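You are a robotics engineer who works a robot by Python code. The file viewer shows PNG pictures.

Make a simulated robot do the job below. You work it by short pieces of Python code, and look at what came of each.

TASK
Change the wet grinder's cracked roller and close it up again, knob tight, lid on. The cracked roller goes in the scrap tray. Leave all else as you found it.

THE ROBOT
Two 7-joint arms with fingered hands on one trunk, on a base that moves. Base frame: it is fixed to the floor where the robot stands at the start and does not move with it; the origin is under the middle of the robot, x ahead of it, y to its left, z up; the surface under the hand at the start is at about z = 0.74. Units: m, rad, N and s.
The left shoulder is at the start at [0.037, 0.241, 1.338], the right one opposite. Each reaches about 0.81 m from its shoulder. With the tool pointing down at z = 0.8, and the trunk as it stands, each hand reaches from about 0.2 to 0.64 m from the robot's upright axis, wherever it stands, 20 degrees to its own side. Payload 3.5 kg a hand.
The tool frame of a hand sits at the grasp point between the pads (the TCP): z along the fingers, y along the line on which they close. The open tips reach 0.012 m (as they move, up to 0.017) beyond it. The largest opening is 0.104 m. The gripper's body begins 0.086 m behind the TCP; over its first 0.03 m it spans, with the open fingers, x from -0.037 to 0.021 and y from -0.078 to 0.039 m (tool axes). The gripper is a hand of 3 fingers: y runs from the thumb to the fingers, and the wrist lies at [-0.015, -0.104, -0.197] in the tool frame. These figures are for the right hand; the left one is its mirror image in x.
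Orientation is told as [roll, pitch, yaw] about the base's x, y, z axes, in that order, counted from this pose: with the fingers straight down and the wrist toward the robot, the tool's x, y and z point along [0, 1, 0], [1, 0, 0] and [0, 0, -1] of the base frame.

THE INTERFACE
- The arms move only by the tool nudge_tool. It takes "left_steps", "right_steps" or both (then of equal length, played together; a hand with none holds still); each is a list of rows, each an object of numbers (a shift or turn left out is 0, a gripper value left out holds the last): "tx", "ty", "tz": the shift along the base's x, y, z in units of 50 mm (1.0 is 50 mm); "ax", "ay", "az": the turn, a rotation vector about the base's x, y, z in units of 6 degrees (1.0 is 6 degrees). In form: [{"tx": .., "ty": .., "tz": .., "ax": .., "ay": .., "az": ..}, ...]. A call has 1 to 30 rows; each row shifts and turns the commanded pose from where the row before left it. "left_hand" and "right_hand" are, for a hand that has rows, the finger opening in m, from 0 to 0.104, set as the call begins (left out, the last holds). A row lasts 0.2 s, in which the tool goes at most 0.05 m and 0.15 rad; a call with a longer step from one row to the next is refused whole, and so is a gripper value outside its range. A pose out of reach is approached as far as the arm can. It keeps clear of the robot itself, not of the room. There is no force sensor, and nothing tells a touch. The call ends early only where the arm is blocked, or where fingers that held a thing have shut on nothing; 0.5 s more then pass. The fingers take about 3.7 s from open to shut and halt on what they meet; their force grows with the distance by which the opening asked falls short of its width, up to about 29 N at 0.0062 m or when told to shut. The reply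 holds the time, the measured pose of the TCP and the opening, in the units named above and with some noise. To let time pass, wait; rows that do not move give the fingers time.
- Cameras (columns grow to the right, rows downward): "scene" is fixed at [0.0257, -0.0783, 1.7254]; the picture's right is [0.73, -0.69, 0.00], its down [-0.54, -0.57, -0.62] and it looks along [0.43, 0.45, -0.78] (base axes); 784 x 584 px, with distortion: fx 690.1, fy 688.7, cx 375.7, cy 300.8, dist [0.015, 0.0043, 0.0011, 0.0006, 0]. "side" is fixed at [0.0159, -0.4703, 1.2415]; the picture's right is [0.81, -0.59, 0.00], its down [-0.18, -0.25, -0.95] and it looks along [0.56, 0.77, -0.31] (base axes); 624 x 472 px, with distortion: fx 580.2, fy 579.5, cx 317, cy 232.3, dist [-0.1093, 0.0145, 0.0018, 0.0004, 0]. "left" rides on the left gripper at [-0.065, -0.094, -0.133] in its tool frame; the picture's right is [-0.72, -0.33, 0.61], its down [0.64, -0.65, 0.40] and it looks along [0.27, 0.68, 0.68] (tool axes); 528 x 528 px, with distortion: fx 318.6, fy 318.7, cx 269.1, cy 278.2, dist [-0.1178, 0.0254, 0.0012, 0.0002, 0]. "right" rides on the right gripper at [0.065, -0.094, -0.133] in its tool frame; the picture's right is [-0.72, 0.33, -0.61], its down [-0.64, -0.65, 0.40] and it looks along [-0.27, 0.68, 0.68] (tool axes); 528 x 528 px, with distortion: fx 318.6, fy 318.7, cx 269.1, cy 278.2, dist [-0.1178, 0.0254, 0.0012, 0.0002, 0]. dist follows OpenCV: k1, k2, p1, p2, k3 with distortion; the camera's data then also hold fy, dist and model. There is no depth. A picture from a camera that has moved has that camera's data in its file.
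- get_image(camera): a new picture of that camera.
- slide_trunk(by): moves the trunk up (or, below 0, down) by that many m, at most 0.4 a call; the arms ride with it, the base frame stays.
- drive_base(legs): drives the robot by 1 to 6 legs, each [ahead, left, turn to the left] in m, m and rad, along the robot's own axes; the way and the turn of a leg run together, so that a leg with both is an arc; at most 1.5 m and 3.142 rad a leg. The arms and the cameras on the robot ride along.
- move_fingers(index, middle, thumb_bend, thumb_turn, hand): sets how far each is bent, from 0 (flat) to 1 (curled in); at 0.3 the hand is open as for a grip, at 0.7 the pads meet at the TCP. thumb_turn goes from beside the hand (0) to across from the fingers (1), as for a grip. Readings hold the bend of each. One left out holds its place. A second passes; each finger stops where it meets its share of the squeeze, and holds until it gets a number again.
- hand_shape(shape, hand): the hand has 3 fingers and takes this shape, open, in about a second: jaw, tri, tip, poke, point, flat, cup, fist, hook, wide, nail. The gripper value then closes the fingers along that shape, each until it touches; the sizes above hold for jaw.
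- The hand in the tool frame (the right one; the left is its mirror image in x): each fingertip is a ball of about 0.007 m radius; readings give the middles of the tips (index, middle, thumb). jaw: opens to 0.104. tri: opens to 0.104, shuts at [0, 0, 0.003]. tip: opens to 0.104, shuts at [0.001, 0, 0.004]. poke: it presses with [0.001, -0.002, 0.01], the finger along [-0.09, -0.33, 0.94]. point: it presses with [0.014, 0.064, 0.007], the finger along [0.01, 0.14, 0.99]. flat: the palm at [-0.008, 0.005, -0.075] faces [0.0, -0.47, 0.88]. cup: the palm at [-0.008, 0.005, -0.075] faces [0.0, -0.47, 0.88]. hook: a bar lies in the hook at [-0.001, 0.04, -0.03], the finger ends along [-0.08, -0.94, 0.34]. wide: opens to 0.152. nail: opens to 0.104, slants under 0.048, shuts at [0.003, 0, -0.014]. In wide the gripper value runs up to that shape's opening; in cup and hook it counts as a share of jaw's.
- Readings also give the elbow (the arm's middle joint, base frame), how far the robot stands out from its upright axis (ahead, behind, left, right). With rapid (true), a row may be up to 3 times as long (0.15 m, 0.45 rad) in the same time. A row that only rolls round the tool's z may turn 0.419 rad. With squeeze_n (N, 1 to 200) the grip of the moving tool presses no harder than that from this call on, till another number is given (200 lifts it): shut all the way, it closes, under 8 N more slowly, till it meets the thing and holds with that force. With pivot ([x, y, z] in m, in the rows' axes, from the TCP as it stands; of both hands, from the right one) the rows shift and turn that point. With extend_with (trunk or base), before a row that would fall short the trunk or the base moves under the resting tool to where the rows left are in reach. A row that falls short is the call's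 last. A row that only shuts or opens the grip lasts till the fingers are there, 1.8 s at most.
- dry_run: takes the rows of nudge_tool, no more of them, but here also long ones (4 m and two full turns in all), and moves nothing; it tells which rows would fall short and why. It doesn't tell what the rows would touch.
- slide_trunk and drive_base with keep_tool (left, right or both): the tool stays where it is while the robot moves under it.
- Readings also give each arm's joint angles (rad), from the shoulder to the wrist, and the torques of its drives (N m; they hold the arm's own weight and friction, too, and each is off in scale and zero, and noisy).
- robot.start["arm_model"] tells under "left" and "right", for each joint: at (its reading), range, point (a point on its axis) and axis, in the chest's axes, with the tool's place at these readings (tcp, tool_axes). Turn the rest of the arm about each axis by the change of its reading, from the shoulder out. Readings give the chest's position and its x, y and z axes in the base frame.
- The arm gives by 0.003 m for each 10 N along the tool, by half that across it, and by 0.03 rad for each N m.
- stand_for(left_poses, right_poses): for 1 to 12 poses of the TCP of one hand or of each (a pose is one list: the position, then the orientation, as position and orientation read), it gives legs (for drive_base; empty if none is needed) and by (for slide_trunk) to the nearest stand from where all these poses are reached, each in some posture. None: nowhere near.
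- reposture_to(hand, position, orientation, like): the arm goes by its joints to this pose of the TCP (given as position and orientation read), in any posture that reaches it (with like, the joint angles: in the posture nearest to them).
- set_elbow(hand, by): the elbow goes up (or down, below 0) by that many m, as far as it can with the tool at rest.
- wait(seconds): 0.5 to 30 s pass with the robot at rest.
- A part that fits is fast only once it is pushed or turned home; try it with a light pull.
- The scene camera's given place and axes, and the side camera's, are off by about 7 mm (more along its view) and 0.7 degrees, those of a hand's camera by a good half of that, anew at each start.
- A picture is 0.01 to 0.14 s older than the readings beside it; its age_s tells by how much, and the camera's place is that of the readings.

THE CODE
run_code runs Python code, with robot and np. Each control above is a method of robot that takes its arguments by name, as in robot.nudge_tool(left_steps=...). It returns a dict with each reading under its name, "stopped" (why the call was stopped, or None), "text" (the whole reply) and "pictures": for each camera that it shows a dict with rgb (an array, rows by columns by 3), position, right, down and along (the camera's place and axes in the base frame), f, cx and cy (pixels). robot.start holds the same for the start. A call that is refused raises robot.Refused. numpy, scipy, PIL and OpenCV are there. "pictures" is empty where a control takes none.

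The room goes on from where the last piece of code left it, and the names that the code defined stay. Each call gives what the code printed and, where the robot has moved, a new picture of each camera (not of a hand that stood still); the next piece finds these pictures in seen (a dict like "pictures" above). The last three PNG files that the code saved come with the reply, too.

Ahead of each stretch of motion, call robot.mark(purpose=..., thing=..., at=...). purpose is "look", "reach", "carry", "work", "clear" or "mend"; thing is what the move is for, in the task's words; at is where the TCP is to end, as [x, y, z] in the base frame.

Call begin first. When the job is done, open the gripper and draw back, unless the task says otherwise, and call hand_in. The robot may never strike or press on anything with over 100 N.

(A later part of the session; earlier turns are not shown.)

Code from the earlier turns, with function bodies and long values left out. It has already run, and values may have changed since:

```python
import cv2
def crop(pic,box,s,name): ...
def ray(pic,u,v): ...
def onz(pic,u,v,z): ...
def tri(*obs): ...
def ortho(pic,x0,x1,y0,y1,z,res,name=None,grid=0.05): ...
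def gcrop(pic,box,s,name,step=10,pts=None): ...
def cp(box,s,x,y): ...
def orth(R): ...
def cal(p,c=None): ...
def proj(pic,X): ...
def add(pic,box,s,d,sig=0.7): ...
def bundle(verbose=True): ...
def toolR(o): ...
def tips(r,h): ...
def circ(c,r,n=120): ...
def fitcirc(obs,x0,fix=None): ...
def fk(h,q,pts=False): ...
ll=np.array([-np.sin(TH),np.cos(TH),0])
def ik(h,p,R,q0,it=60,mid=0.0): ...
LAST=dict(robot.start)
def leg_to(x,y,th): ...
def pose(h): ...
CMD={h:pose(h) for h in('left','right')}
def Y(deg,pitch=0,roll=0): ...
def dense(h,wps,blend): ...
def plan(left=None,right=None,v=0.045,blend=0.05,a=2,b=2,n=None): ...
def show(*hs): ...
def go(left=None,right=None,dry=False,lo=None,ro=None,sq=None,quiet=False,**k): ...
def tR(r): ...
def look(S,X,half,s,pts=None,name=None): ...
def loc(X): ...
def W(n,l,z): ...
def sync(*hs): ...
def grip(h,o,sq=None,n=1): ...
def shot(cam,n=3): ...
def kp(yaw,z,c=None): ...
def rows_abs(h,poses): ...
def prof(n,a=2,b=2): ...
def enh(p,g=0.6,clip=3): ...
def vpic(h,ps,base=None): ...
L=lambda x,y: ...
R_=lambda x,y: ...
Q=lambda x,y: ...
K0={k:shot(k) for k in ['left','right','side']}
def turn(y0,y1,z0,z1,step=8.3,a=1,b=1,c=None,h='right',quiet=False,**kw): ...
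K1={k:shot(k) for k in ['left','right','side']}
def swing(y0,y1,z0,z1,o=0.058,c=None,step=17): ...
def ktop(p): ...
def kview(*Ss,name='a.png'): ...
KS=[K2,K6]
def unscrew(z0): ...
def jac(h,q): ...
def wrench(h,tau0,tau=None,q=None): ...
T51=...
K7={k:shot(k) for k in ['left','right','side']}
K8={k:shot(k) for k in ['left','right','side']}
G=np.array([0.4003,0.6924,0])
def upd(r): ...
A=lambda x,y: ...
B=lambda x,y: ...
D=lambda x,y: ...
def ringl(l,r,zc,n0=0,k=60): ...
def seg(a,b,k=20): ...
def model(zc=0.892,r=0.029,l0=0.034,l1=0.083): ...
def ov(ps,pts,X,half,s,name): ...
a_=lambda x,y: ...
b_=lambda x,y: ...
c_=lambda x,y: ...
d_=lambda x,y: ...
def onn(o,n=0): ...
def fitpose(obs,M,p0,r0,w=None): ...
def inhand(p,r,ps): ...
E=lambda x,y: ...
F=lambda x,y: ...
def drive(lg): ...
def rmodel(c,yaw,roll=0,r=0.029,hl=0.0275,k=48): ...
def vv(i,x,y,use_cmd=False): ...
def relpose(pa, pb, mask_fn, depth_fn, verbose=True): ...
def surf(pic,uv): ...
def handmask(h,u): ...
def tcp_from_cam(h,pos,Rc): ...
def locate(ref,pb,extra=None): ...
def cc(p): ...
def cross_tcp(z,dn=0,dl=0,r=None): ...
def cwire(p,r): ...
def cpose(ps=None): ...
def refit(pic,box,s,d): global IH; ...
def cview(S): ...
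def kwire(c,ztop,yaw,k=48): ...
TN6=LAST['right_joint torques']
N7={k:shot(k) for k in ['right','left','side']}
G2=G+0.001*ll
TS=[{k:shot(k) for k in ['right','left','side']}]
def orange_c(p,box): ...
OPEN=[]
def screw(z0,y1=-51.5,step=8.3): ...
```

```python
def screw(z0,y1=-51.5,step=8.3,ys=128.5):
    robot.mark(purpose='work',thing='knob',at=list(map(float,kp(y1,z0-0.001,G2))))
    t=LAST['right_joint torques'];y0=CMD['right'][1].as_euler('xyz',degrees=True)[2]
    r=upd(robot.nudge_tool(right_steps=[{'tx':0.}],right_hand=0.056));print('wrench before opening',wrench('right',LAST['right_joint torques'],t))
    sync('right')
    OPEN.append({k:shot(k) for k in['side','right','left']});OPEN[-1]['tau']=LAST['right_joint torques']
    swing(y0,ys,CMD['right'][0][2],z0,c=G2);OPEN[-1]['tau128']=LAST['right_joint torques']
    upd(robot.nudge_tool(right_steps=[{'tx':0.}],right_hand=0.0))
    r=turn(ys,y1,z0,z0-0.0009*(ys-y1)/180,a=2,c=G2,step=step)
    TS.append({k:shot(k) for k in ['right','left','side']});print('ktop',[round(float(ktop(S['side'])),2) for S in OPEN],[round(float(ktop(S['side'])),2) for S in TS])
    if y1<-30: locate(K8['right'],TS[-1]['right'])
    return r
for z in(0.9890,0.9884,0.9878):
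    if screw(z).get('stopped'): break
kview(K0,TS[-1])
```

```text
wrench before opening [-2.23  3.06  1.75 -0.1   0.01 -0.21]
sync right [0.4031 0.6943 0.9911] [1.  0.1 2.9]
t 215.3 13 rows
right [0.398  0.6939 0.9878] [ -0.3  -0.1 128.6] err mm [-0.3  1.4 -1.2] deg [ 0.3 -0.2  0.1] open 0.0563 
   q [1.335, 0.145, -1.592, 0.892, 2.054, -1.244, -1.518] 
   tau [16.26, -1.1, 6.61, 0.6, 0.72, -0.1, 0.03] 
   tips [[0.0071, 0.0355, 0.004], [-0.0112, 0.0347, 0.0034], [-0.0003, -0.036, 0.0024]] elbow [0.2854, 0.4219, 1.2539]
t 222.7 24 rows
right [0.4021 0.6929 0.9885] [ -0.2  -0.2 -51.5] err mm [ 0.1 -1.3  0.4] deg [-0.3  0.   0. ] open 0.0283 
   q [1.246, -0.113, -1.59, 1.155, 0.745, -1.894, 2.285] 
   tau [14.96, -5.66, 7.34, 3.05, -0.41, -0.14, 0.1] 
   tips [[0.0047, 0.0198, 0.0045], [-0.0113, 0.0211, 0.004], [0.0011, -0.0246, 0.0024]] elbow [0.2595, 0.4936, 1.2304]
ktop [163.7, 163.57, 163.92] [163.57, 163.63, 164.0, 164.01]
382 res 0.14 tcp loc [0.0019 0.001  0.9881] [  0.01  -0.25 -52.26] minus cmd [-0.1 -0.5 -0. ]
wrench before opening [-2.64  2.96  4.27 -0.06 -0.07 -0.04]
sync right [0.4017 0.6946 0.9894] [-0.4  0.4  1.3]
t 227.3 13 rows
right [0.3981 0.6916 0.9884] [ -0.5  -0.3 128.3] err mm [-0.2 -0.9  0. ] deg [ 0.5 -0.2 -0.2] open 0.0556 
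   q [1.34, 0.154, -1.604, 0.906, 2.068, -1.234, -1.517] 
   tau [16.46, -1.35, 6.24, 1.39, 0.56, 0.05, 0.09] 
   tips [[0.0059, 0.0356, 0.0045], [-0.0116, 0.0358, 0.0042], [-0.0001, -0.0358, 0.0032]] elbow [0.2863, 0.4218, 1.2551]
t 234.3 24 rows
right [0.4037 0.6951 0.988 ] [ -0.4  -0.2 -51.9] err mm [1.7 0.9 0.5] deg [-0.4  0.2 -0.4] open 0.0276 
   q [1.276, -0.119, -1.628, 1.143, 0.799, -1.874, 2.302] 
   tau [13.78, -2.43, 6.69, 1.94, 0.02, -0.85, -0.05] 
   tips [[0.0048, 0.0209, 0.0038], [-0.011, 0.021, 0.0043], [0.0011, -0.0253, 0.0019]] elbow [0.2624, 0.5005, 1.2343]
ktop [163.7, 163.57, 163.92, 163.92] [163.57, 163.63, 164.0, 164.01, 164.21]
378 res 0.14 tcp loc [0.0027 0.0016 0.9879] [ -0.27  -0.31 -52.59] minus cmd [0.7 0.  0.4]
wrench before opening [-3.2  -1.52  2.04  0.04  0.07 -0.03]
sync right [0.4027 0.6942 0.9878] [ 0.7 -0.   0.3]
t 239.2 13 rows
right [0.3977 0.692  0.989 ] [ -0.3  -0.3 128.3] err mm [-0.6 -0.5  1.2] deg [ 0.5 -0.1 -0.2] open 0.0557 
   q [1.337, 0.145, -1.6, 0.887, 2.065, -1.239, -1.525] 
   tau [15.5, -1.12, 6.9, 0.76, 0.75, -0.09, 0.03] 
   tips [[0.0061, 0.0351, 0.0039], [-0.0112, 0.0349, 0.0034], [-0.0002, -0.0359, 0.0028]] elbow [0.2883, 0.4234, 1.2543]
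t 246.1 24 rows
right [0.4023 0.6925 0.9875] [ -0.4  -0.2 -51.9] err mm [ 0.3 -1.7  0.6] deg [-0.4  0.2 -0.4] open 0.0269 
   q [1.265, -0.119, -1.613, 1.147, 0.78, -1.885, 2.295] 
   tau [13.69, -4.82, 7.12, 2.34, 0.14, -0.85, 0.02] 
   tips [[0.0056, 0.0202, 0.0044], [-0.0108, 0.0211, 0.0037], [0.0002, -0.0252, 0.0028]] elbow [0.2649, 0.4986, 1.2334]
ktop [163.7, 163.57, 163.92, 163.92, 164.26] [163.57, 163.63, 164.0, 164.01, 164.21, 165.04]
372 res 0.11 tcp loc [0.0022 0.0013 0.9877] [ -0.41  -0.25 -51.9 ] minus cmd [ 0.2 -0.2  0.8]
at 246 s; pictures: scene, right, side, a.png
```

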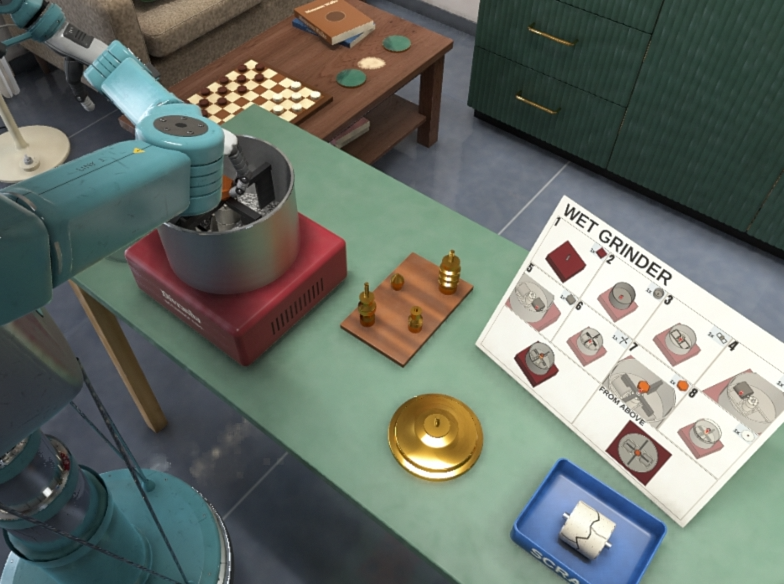

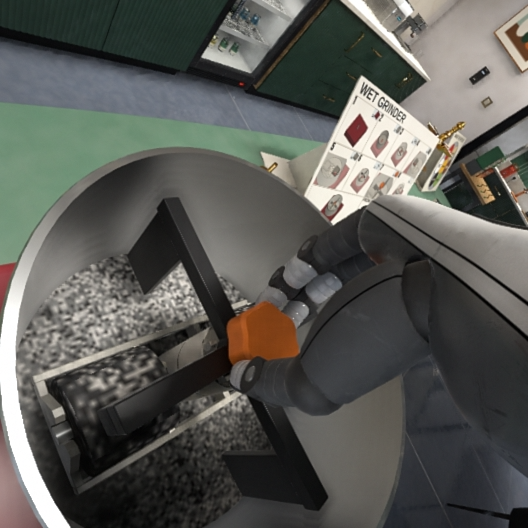

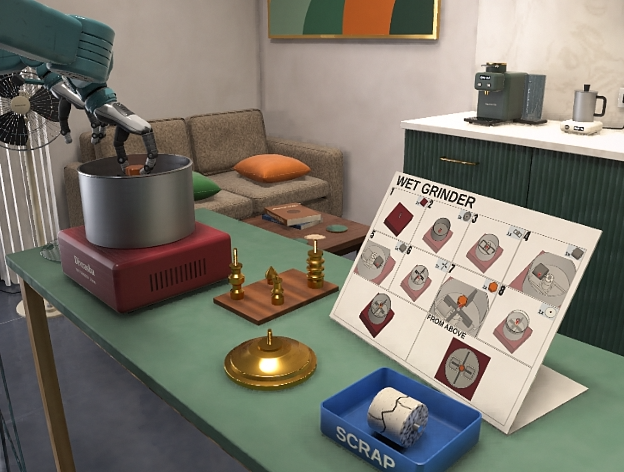

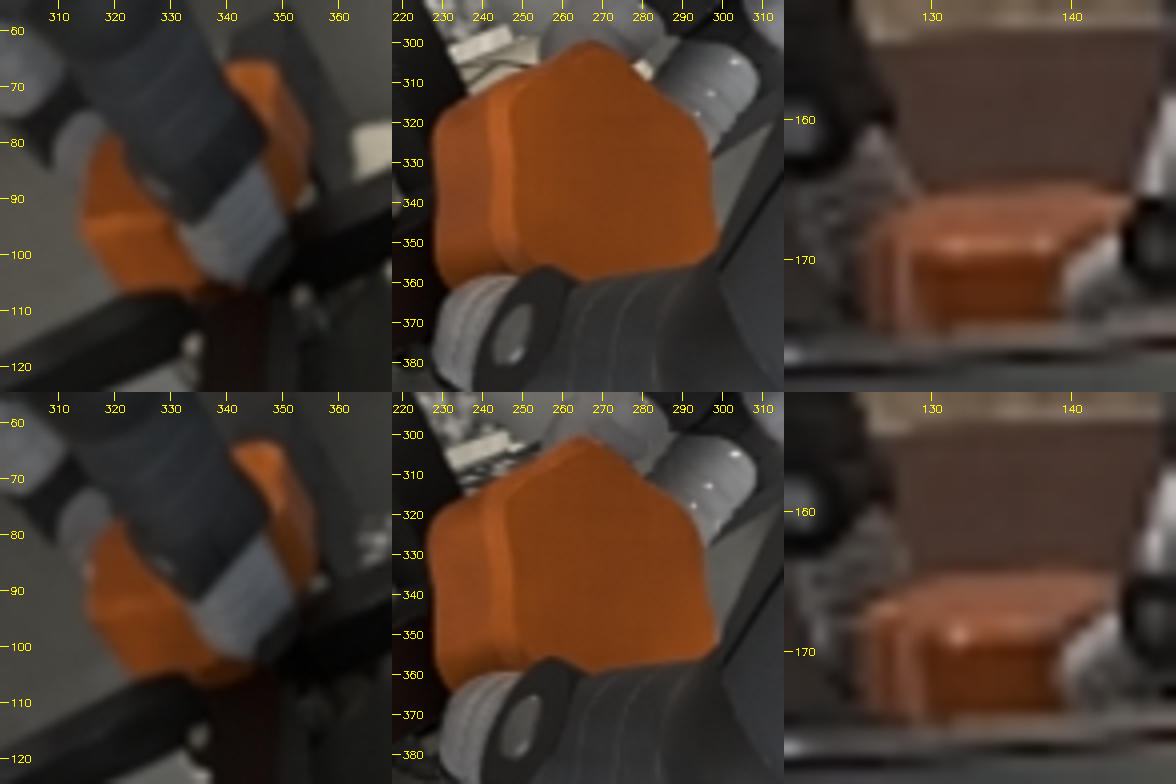

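```python
def kangle(p):
    # turn of the knob's outline against the hand, by fitting the lobed model to the orange mask
    a=p['rgb'].astype(float);w=np.clip(((a[...,0]-a[...,2])/(a.sum(-1)+10)-0.17)/0.2,0,1).astype('f4')
    c=cal(vpic('right',(np.zeros(3),Y(0)),p));x0,y0,s=215,290,4
    tgt=cv2.resize(w[y0:y0+62,x0:x0+84],None,fx=s,fy=s,interpolation=cv2.INTER_LINEAR)
    def rend(x):
        im=np.zeros(tgt.shape,'u1');Pk=kwire([x[0]*1e-3,x[1]*1e-3,0],0.0045,x[2]*3,96)
        for t in np.linspace(0,1,12):
            uv=proj(c,Pk[:96]*t+Pk[96:]*(1-t));cv2.fillPoly(im,[np.round(((uv-[x0,y0]+0.5)*s-0.5)*16).astype('i4')],255,8,4)
        return cv2.GaussianBlur(im.astype('f4')/255,(0,0),2)
    from scipy.optimize import minimize
    best=min((minimize(lambda x:((rend(x)-tgt)**2).mean(),[0,-2,a0],method='Nelder-Mead',options=dict(initial_simplex=np.array([0,-2,a0])+np.vstack([np.zeros(3),np.eye(3)]),xatol=0.02,fatol=1e-6)) for a0 in(-6,0,6)),key=lambda r:r.fun)
    return np.round([best.x[0],best.x[1],(best.x[2]*3+30)%60-30],1)
r=screw(0.9872);print([kangle(S['right']) for S in [K0,K1]+TS])
if not r.get('stopped') and abs(kangle(TS[-1]['right'])[2]-kangle(TS[-2]['right'])[2])<4:
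    r=screw(0.9866,y1=83.5);print(kangle(TS[-1]['right']))
kview(TS[-2],TS[-1])
```

```text
wrench before opening [-5.15  0.57  4.21 -0.1   0.01 -0.17]
sync right [0.4022 0.6941 0.9883] [ 0.2 -0.1  1.4]
t 250.9 13 rows
right [0.3982 0.6924 0.9876] [ -0.2  -0.2 128.6] err mm [-0.1 -0.1  0.4] deg [0.3 0.  0.1] open 0.0564 
   q [1.332, 0.143, -1.592, 0.885, 2.056, -1.248, -1.525] 
   tau [16.51, -0.28, 6.37, 1.32, 0.6, 0.04, 0.11] 
   tips [[0.0059, 0.0349, 0.0047], [-0.0107, 0.0356, 0.0037], [-0.0001, -0.0363, 0.0033]] elbow [0.287, 0.4195, 1.2496]
t 258.4 24 rows
right [0.4028 0.6944 0.9862] [ -0.5  -0.1 -51.5] err mm [ 0.8  0.2 -0.1] deg [-0.4  0.3  0. ] open 0.0282 
   q [1.244, -0.12, -1.588, 1.136, 0.745, -1.887, 2.272] 
   tau [16.55, -4.06, 7.26, 1.69, -1.13, -0.04, 0.16] 
   tips [[0.0074, 0.021, 0.0025], [-0.0113, 0.0225, 0.0037], [-0.0005, -0.0242, 0.0029]] elbow [0.2633, 0.4989, 1.2253]
ktop [163.7, 163.57, 163.92, 163.92, 164.26, 165.11] [163.57, 163.63, 164.0, 164.01, 164.21, 165.04, 165.29]
366 res 0.12 tcp loc [0.0019 0.0018 0.9865] [ -0.33  -0.06 -52.14] minus cmd [-0.1  0.3  0.2]
[array([-0.1, -3.2, -0.7]), array([-0.2, -2.3, -3.5]), array([-1.4, -2.7,  1.6]), array([-1.4, -3. ,  2.2]), array([-2.4, -1.8,  3.6]), array([-0.6, -2.8,  4. ]), array([-0.9, -3.5,  0.3]), array([-1.1, -2.6,  1.1]), array([-0. , -2.9,  2.8])]
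wrench before opening [ 2.04  2.59  4.15 -0.08  0.16 -0.02]
sync right [0.4025 0.6945 0.9872] [0.5 0.3 0.9]
t 263.7 13 rows
right [0.3982 0.6927 0.9868] [ -0.2  -0.5 128.3] err mm [-0.1  0.2  0.2] deg [ 0.5  0.1 -0.2] open 0.055 
   q [1.321, 0.14, -1.576, 0.874, 2.046, -1.255, -1.529] 
   tau [16.39, -0.36, 6.04, 1.74, 0.6, 0.06, 0.1] 
   tips [[0.0059, 0.0341, 0.0042], [-0.0115, 0.0356, 0.0043], [0.0005, -0.0363, 0.0036]] elbow [0.2837, 0.4233, 1.251]
t 267.3 7 rows
right [0.3979 0.6934 0.987 ] [-0.3 -0.5 83.4] err mm [-0.3 -0.7  0.6] deg [ 0.4 -0.4 -0.1] open 0.0297 
   q [1.443, 0.391, -1.833, 1.454, 1.658, -0.597, -0.347] 
   tau [14.98, 0.4, 8.59, 1.19, 0.34, 0.49, 0.08] 
   tips [[0.0063, 0.0215, 0.0038], [-0.0107, 0.0224, 0.0042], [-0.0015, -0.0248, 0.0026]] elbow [0.2881, 0.3492, 1.2779]
ktop [163.7, 163.57, 163.92, 163.92, 164.26, 165.11, 165.17] [163.57, 163.63, 164.0, 164.01, 164.21, 165.04, 165.29, 148.34]
[ 0.  -4.2  6.9]
at 267 s; pictures: scene, right, side, a.png
```

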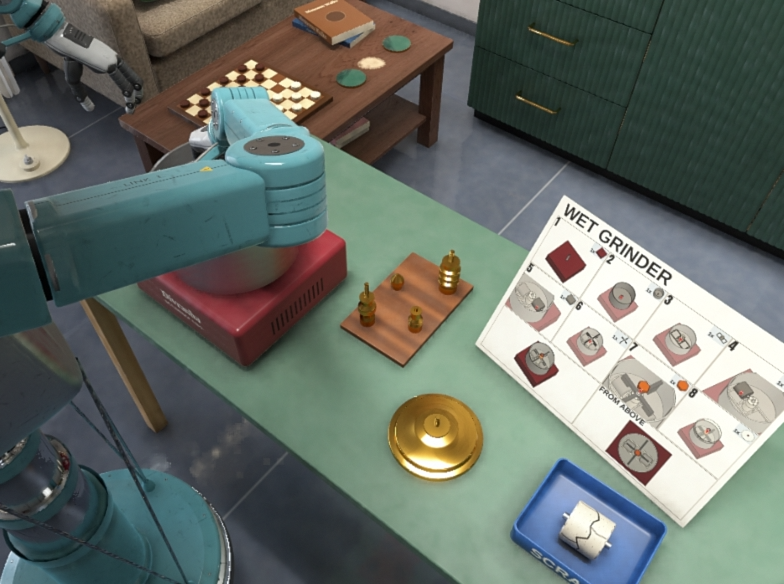

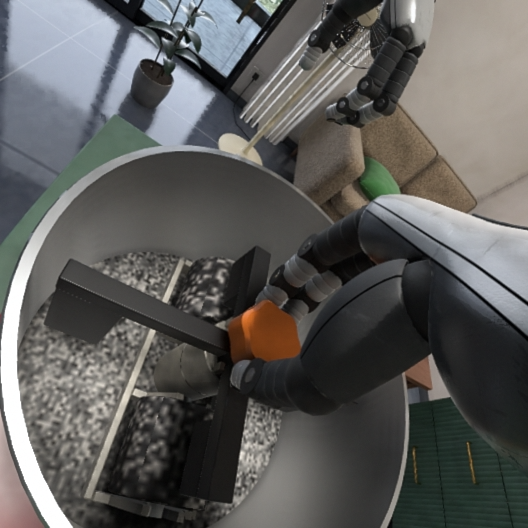

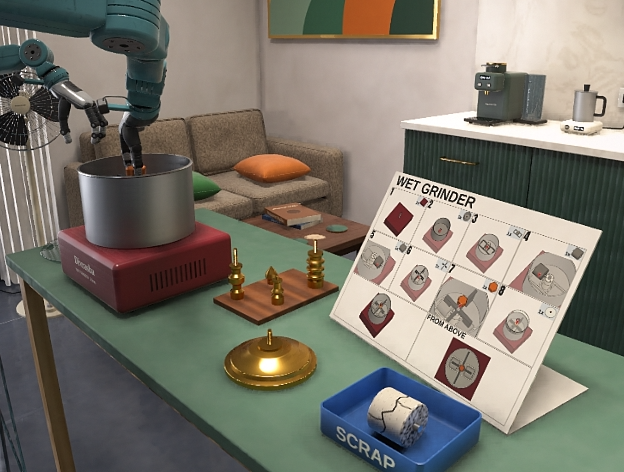

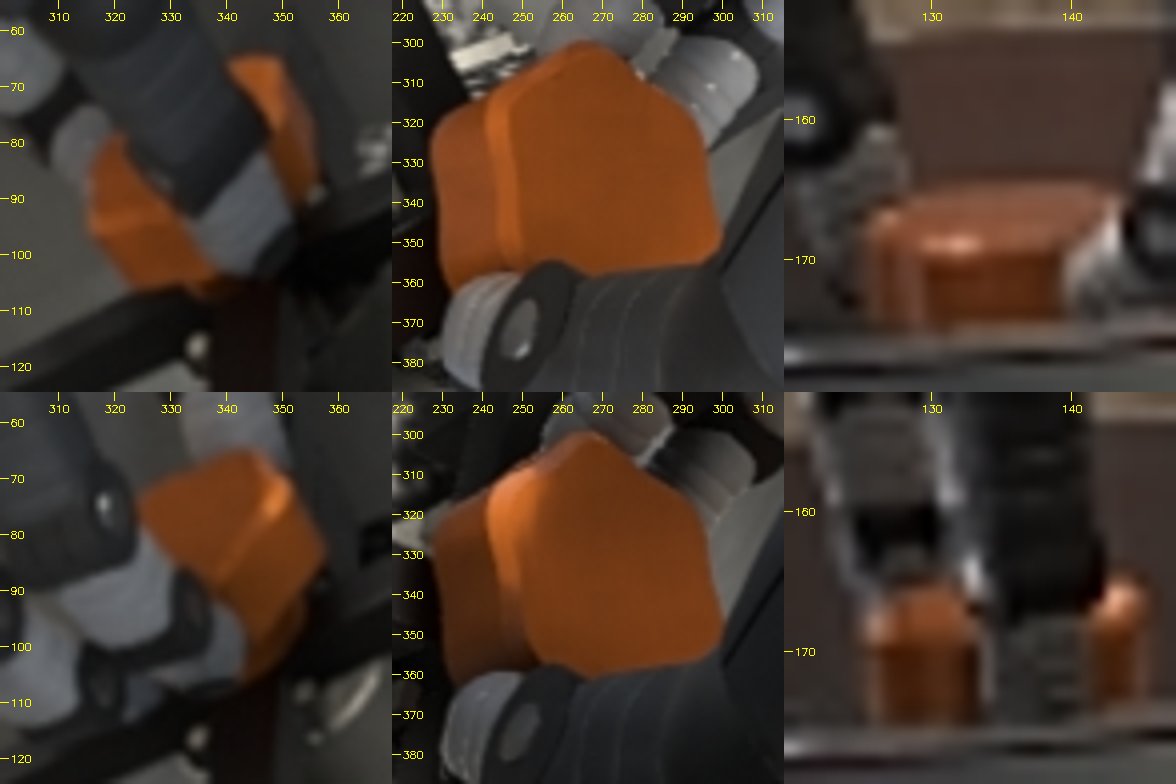

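```python
y=83.5;z=CMD['right'][0][2]
while y>-50:
    y2=max(y-27,-51.5);r=turn(y,y2,z,z-0.0001,c=G2,step=8.3,a=1,b=1);y=y2;z-=0.0001
    TS.append({k:shot(k) for k in ['right','left','side']});ka=kangle(TS[-1]['right']);print('YAW',y,'knob in hand',ka)
    if r.get('stopped') or ka[2]>12 or ka[2]<-8: break
kview(TS[-2],TS[-1])
```

```text
t 268.8 5 rows
right [0.3981 0.6949 0.9856] [-0.6 -0.2 56.3] err mm [-0.7 -0.  -0.7] deg [-0.2 -0.6 -0.2] open 0.0297 
   q [1.487, 0.391, -1.915, 1.648, 0.934, -0.653, 0.763] 
   tau [13.98, -0.47, 8.35, 0.45, -0.02, 0.33, 0.05] 
   tips [[0.0063, 0.0215, 0.0038], [-0.0107, 0.0224, 0.0042], [0.0001, -0.0248, 0.0031]] elbow [0.2939, 0.3494, 1.286]
YAW 56.5 knob in hand [ 0.1 -3.6  6.9]
t 270.3 5 rows
right [0.4002 0.6954 0.9865] [-0.3  0.  29.5] err mm [0.6 0.  0.3] deg [-0.3 -0.2 -0. ] open 0.0305 
   q [1.377, 0.337, -1.789, 1.707, 0.651, -1.065, 1.306] 
   tau [14.88, -1.06, 9.16, 1.36, -0.42, 0.15, 0.07] 
   tips [[0.0057, 0.0209, 0.0035], [-0.0107, 0.0224, 0.0042], [0.0001, -0.0248, 0.0031]] elbow [0.2879, 0.3669, 1.2608]
YAW 29.5 knob in hand [-0.1 -3.6  5.2]
t 271.7 5 rows
right [0.4005 0.6943 0.9854] [-0.3 -0.4  2.3] err mm [-0.1 -1.1 -0.7] deg [-0.3 -0.4 -0.2] open 0.029 
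   q [1.316, 0.204, -1.724, 1.641, 0.597, -1.44, 1.696] 
   tau [13.55, -1.14, 8.62, 1.46, -0.74, -0.01, 0.11] 
   tips [[0.0067, 0.0209, 0.0035], [-0.0111, 0.021, 0.0039], [0.0001, -0.0248, 0.0031]] elbow [0.2836, 0.4056, 1.2411]
YAW 2.5 knob in hand [-0.5 -3.3  6.7]
t 273.1 5 rows
right [0.4011 0.6949 0.9865] [ -0.3  -0.2 -24.6] err mm [-0.3 -0.1  0.5] deg [-0.3 -0.  -0.1] open 0.0297 
   q [1.271, 0.045, -1.662, 1.443, 0.653, -1.716, 2.007] 
   tau [13.66, -2.5, 6.93, 2.07, -0.21, -0.23, 0.01] 
   tips [[0.0067, 0.0209, 0.0035], [-0.0111, 0.021, 0.0039], [0.0001, -0.0248, 0.0031]] elbow [0.2748, 0.4512, 1.2309]
YAW -24.5 knob in hand [ 0.1 -3.7  7.4]
t 274.6 5 rows
right [0.4025 0.694  0.9846] [ -0.4  -0.3 -51.6] err mm [ 0.5 -0.2 -1.3] deg [-0.5  0.1 -0.1] open 0.0301 
   q [1.21, -0.12, -1.543, 1.14, 0.682, -1.911, 2.251] 
   tau [13.92, -3.55, 5.9, 2.65, -0.34, -0.12, 0.07] 
   tips [[0.0069, 0.0211, 0.0035], [-0.0105, 0.0219, 0.0037], [-0.0007, -0.0257, 0.0038]] elbow [0.2556, 0.4968, 1.2219]
YAW -51.5 knob in hand [ 0.3 -2.9  4.6]
at 275 s; pictures: scene, right, side, a.png
```

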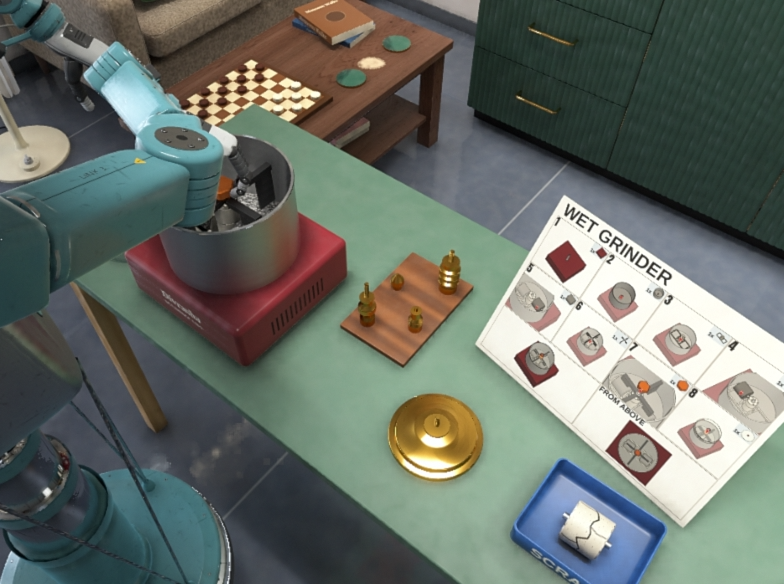

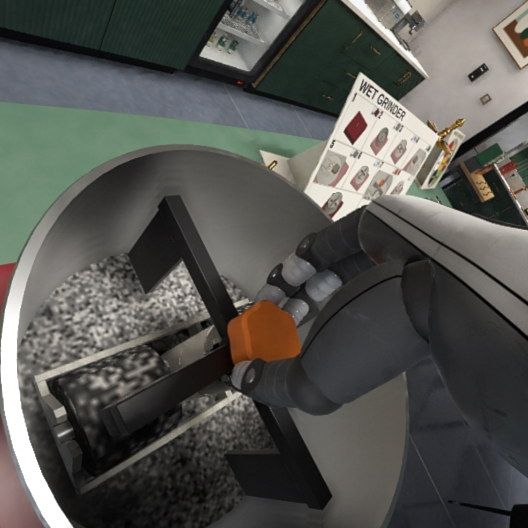

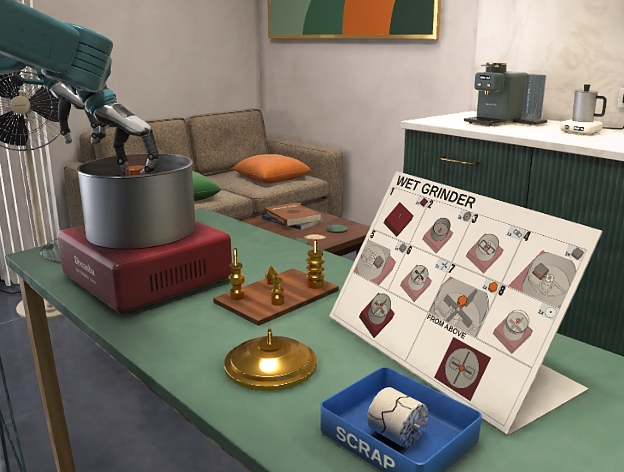

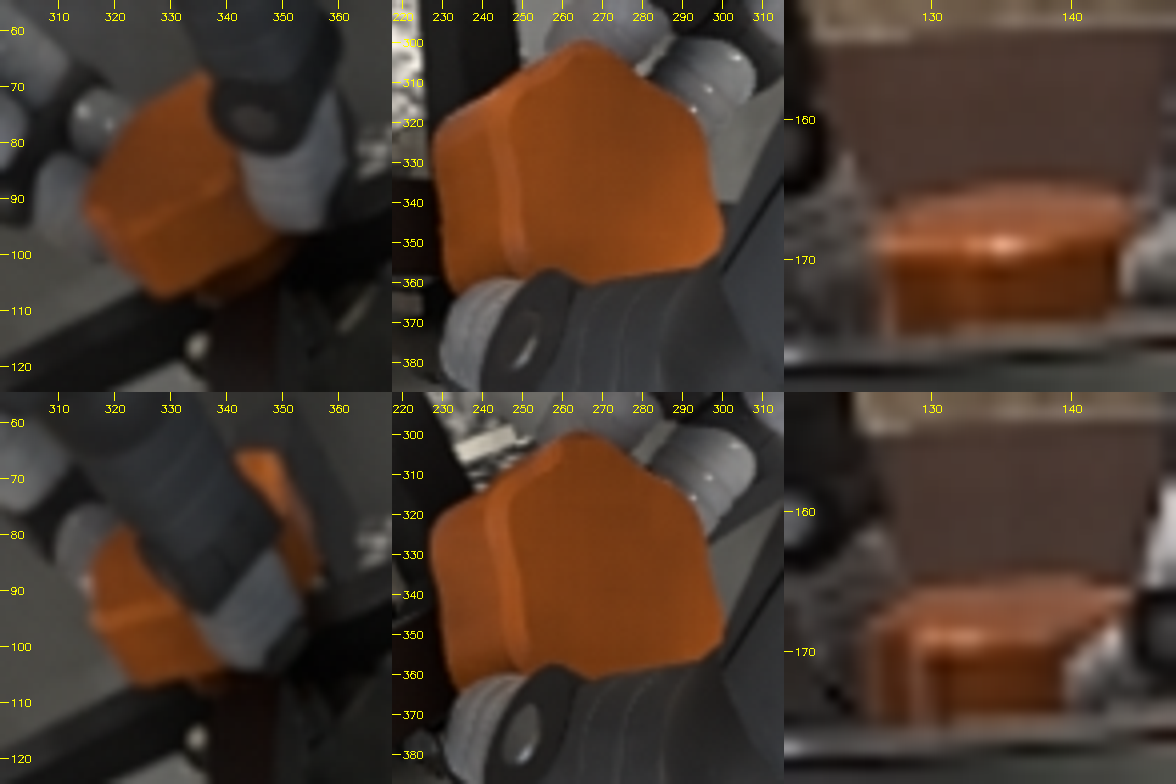

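```python
t=robot.dry_run(right_steps=rows_abs('right',[(kp(y,0.9858,G2),Y(y)) for y in (-58,-65,-72,-80)]))['text'];print(t)
T8=LAST['right_joint torques'];locate(K8['right'],TS[-1]['right']);print(ktop(TS[-1]['side']))
if t.startswith('every'):
    r=turn(-51.5,-80,z,0.9858,c=G2,step=7,a=1,b=1)
    TS.append({k:shot(k) for k in ['right','left','side']});print(kangle(TS[-1]['right']),wrench('right',T8))
    kview(TS[-2],TS[-1])
```

```text
every row is in reach
right fingertips at the last pose, as now bent (base frame): [[0.412, 0.674, 0.982], [0.395, 0.669, 0.982], [0.397, 0.718, 0.983]]
373 res 0.14 tcp loc [0.0019 0.0017 0.9854] [ -0.2   -0.27 -52.36] minus cmd [-0.1  0.1 -0.5]
165.36111111111111
t 276.4 6 rows
right [0.4027 0.6933 0.9858] [ -0.3  -0.1 -80.4] err mm [0.5 0.1 0. ] deg [-0.2  0.3 -0.4] open 0.0297 
   q [1.251, -0.321, -1.522, 0.67, 0.862, -1.944, 2.517] 
   tau [13.32, -4.15, 3.57, 1.97, -0.14, -0.62, 0.02] 
   tips [[0.0057, 0.02, 0.0029], [-0.0105, 0.0219, 0.0037], [0.0018, -0.0239, 0.0026]] elbow [0.2354, 0.5561, 1.2402]
[-0.3 -2.9  6. ] [-2.14 -2.06 -2.05 -0.25 -0.25  0.14]
at 276 s; pictures: scene, right, side, a.png
```

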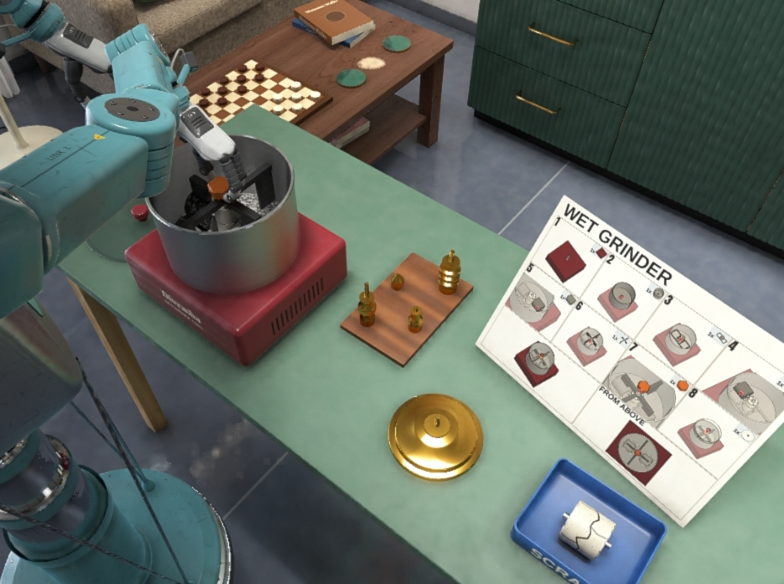

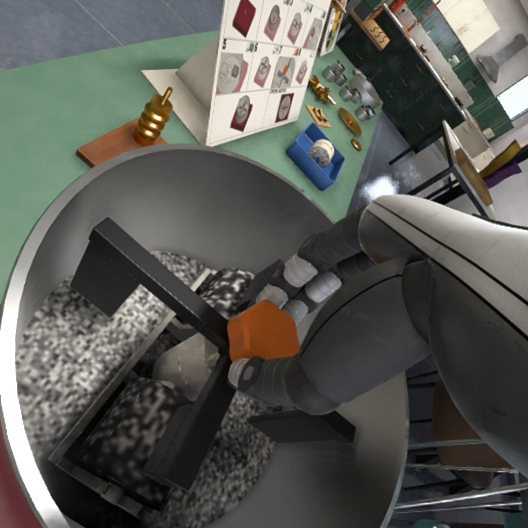

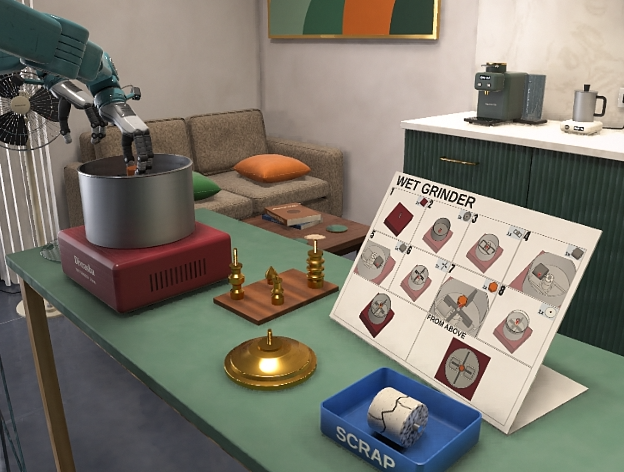

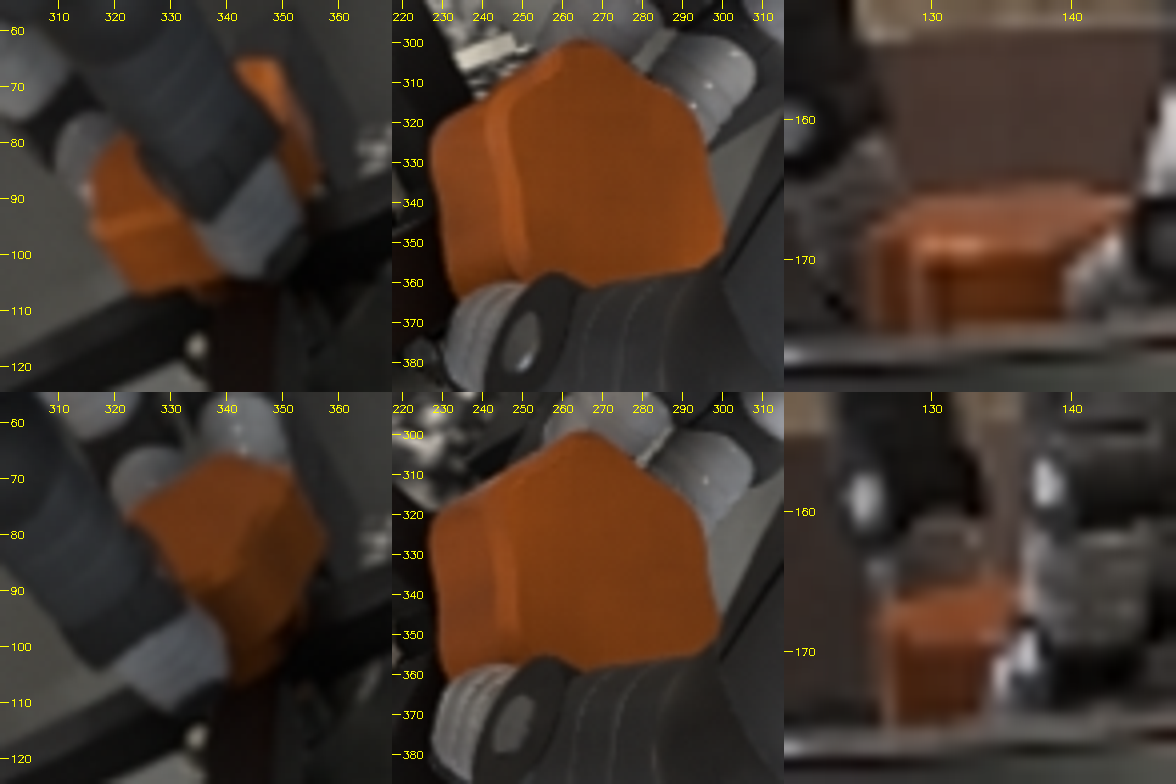

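```python
r=screw(0.986,y1=69,ys=105);ka=kangle(TS[-1]['right']);print('YAW 69',ka)
y=69;z=CMD['right'][0][2]
while y>-50 and not r.get('stopped') and -6<ka[2]<9:
    y2=max(y-36,-51.5);r=turn(y,y2,z,z-0.0001,c=G2,step=8.3,a=1,b=1);y=y2;z-=0.0001
    TS.append({k:shot(k) for k in ['right','left','side']});ka=kangle(TS[-1]['right']);print('YAW',y,'knob in hand',ka)
kview(TS[-2],TS[-1])
```

```text
wrench before opening [-2.22 -0.47 -0.65 -0.07 -0.14  0.05]
sync right [0.4014 0.6925 0.9862] [-0.8 -0.7  0.4]
t 281.0 13 rows
right [0.3981 0.6935 0.9868] [ -0.4  -0.3 105.1] err mm [0.  0.1 0.8] deg [ 0.4 -0.3  0.1] open 0.0554 
   q [1.358, 0.314, -1.676, 1.22, 1.955, -0.887, -1.016] 
   tau [15.61, -0.94, 7.59, 0.92, 0.47, 0.19, 0.12] 
   tips [[0.0058, 0.0344, 0.0037], [-0.0105, 0.035, 0.0046], [0.001, -0.0364, 0.0029]] elbow [0.2888, 0.3722, 1.2601]
t 284.5 6 rows
right [0.3969 0.6955 0.9872] [-0.4 -0.4 69.3] err mm [-1.6  0.9  1.4] deg [ 0.2 -0.5  0.3] open 0.0278 
   q [1.538, 0.379, -1.979, 1.573, 1.276, -0.497, 0.309] 
   tau [16.18, 1.5, 9.69, -1.28, -0.37, 0.61, 0.06] 
   tips [[0.0058, 0.0201, 0.0032], [-0.0116, 0.0214, 0.0041], [-0.0019, -0.0245, 0.0033]] elbow [0.293, 0.3534, 1.3037]
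ktop [163.7, 163.57, 163.92, 163.92, 164.26, 165.11, 165.17, 164.9] [163.57, 163.63, 164.0, 164.01, 164.21, 165.04, 165.29, 148.34, 165.53, 165.55, 165.11, 165.1, 165.36, 165.09, 145.92]
YAW 69 [-0.8 -4.5  8.3]
t 286.3 6 rows
right [0.3984 0.6969 0.9866] [-0.5 -0.3 33.5] err mm [-1.1  1.6  0.9] deg [-0.2 -0.5  0.5] open 0.0275 
   q [1.401, 0.346, -1.815, 1.709, 0.67, -1.002, 1.257] 
   tau [15.26, 3.75, 9.11, -0.73, -1.22, -0.62, 0.26] 
   tips [[0.0065, 0.0183, 0.0038], [-0.0116, 0.0214, 0.0041], [-0.0042, -0.0248, 0.0025]] elbow [0.2912, 0.3642, 1.2678]
YAW 33 knob in hand [-1.3 -5.2  8.4]
t 288.0 6 rows
right [0.4001 0.6985 0.9863] [-0.2 -0.2 -2.3] err mm [-0.7  3.1  0.7] deg [-0.2 -0.2  0.7] open 0.026 
   q [1.328, 0.169, -1.738, 1.607, 0.623, -1.477, 1.77] 
   tau [15.11, 2.4, 8.26, -0.58, -0.96, -1.3, 0.48] 
   tips [[0.0074, 0.0189, 0.0033], [-0.0115, 0.0228, 0.0038], [-0.0042, -0.0248, 0.0025]] elbow [0.286, 0.4134, 1.2459]
YAW -3 knob in hand [-1.3 -6.  17.9]
at 288 s; pictures: scene, right, side, a.png
```

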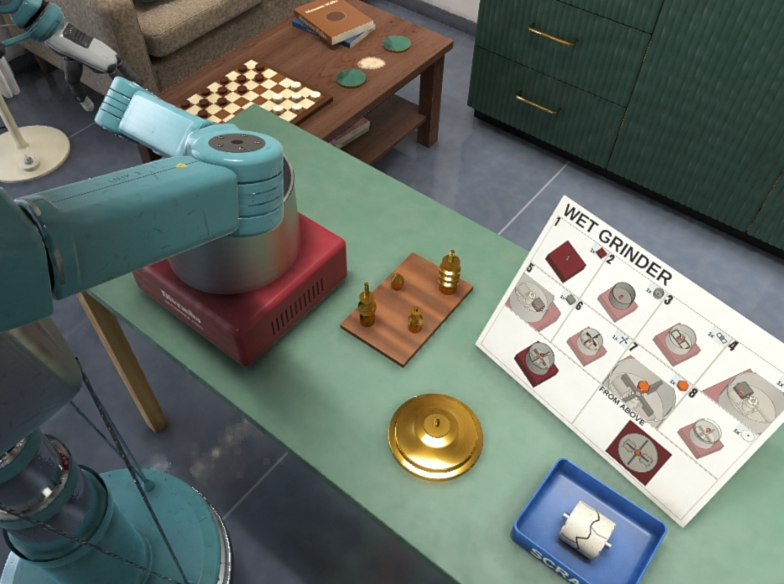

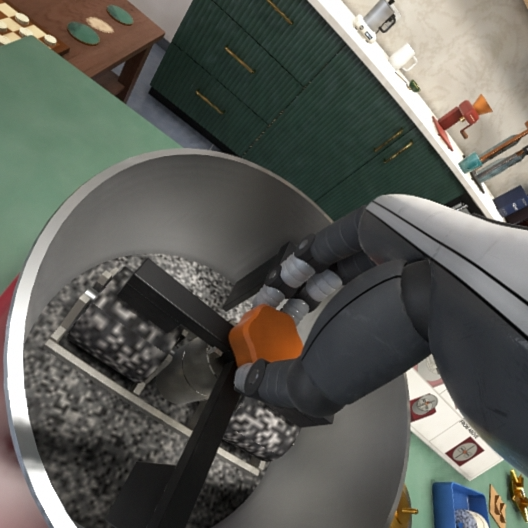

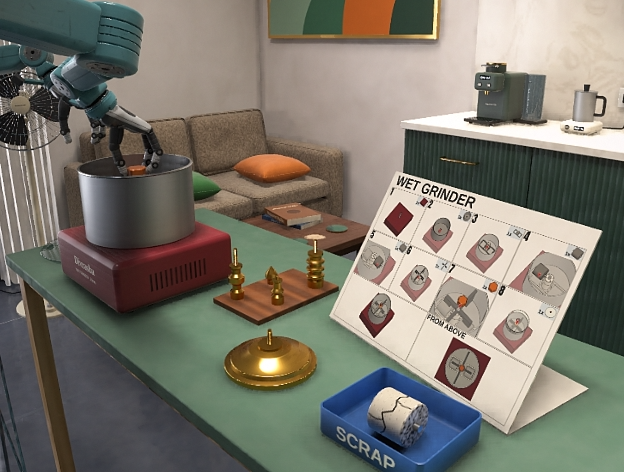

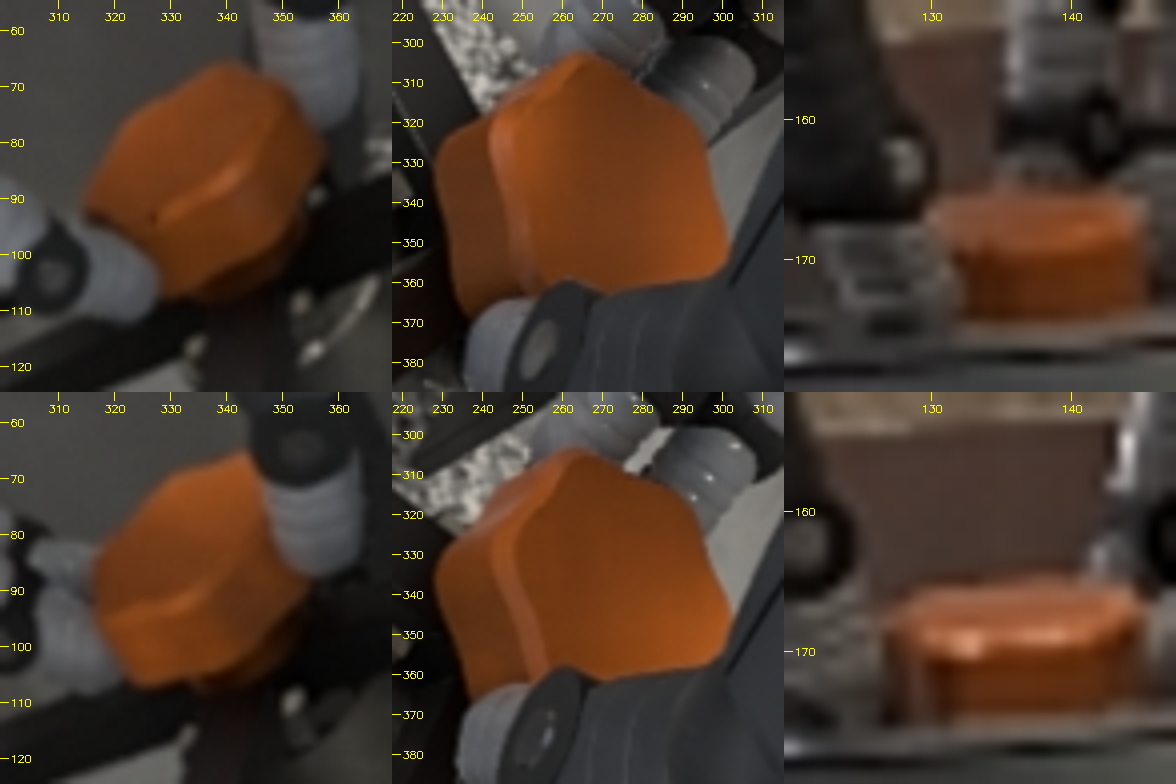

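```python
TB0=[13.55,-1.14,8.62,1.46,-0.74,-0.01,0.09];print(wrench('right',TB0))
print('first loosening',wrench('right',[13.66,-2.0,7.3,1.6,-0.5,-0.2,0.08],[15.43,0.68,7.48,1.18,-0.72,-0.77,-0.07],[1.349,0.068,-1.766,1.489,0.735,-1.635,2.053]))
r=turn(-3,-18,z,z,c=G2,step=5,a=1,b=1);print(wrench('right',[13.6,-1.7,7.8,1.5,-0.6,-0.14,0.08]))
TS.append({k:shot(k) for k in ['right','left','side']});print(kangle(TS[-1]['right']))
kview(TS[-2],TS[-1])
```

```text
[ 2.59 -4.32  0.94  0.08  0.07 -0.56]
first loosening [ 1.27 -3.65  2.85  0.2   0.18  0.22]
STOPPED: stopped in row 5 (right hand): the held thing left the tool; the commanded pose is now the measured one
t 290.0 5 rows
right [0.416  0.697  0.9868] [  0.3  -1.4 -18.7] err mm [14.8  1.9  1.2] deg [-0.1 -1.5 -0.7] open 0.0078 
   q [1.29, 0.075, -1.684, 1.464, 0.621, -1.635, 1.936] 
   tau [11.68, -4.9, 7.33, 4.88, 1.39, -0.53, -0.05] 
   tips [[0.007, 0.0068, 0.0033], [-0.0096, 0.0108, 0.0037], [0.0146, 0.0069, -0.0063]] elbow [0.2769, 0.4433, 1.2382]
time_s: 290.0
left_position: [0.3608, 0.951, 1.021]
left_orientation: [0.005, 0.0, -0.781]
left_opening: 0.0545
left_shape: jaw
left_bend: [0.49, 0.49, 0.5, 1.0]
left_fingertips: [[-0.0061, 0.0356, 0.0036], [0.011, 0.0349, 0.0029], [-0.0005, -0.0355, 0.003]]
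left_joint angles: [0.731, 0.956, -0.759, 1.74, 1.36, -1.066, -0.415]
left_joint torques: [8.82, 5.58, 5.45, 2.03, 0.16, 0.67, -0.19]
left_elbow: [0.0311, 1.1264, 1.2021]
right_position: [0.416, 0.697, 0.9868]
right_orientation: [0.006, -0.025, -0.326]
right_opening: 0.0078
right_shape: jaw
right_bend: [0.71, 0.67, 0.73, 0.95]
right_fingertips: [[0.007, 0.0068, 0.0033], [-0.0096, 0.0108, 0.0037], [0.0146, 0.0069, -0.0063]]
right_joint angles: [1.29, 0.075, -1.684, 1.464, 0.621, -1.635, 1.936]
right_joint torques: [11.68, -4.9, 7.33, 4.88, 1.39, -0.53, -0.05]
right_elbow: [0.2769, 0.4433, 1.2382]
right joints allow a turn about the tool's z of: [1.047, -1.396]
trunk travel left (down, up): [-0.432, 0.322]
robot x, y, heading: [-0.0716, 0.6303, 0.142]
stands out: [0.537, 0.24, 0.552, 0.302]
chest position: [-0.0558, 0.6312, 1.3379]
chest axes: [[0.9889, 0.1409, -0.0477], [-0.1411, 0.99, 0.0], [0.0472, 0.0067, 0.9989]]
stopped in row 5 (right hand): the held thing left the tool; the commanded pose is now the measured one
[-12.47  -1.43   4.09   0.02  -0.07  -0.15]
[-15. -44.  -3.]
at 291 s; pictures: scene, right, side, a.png
```

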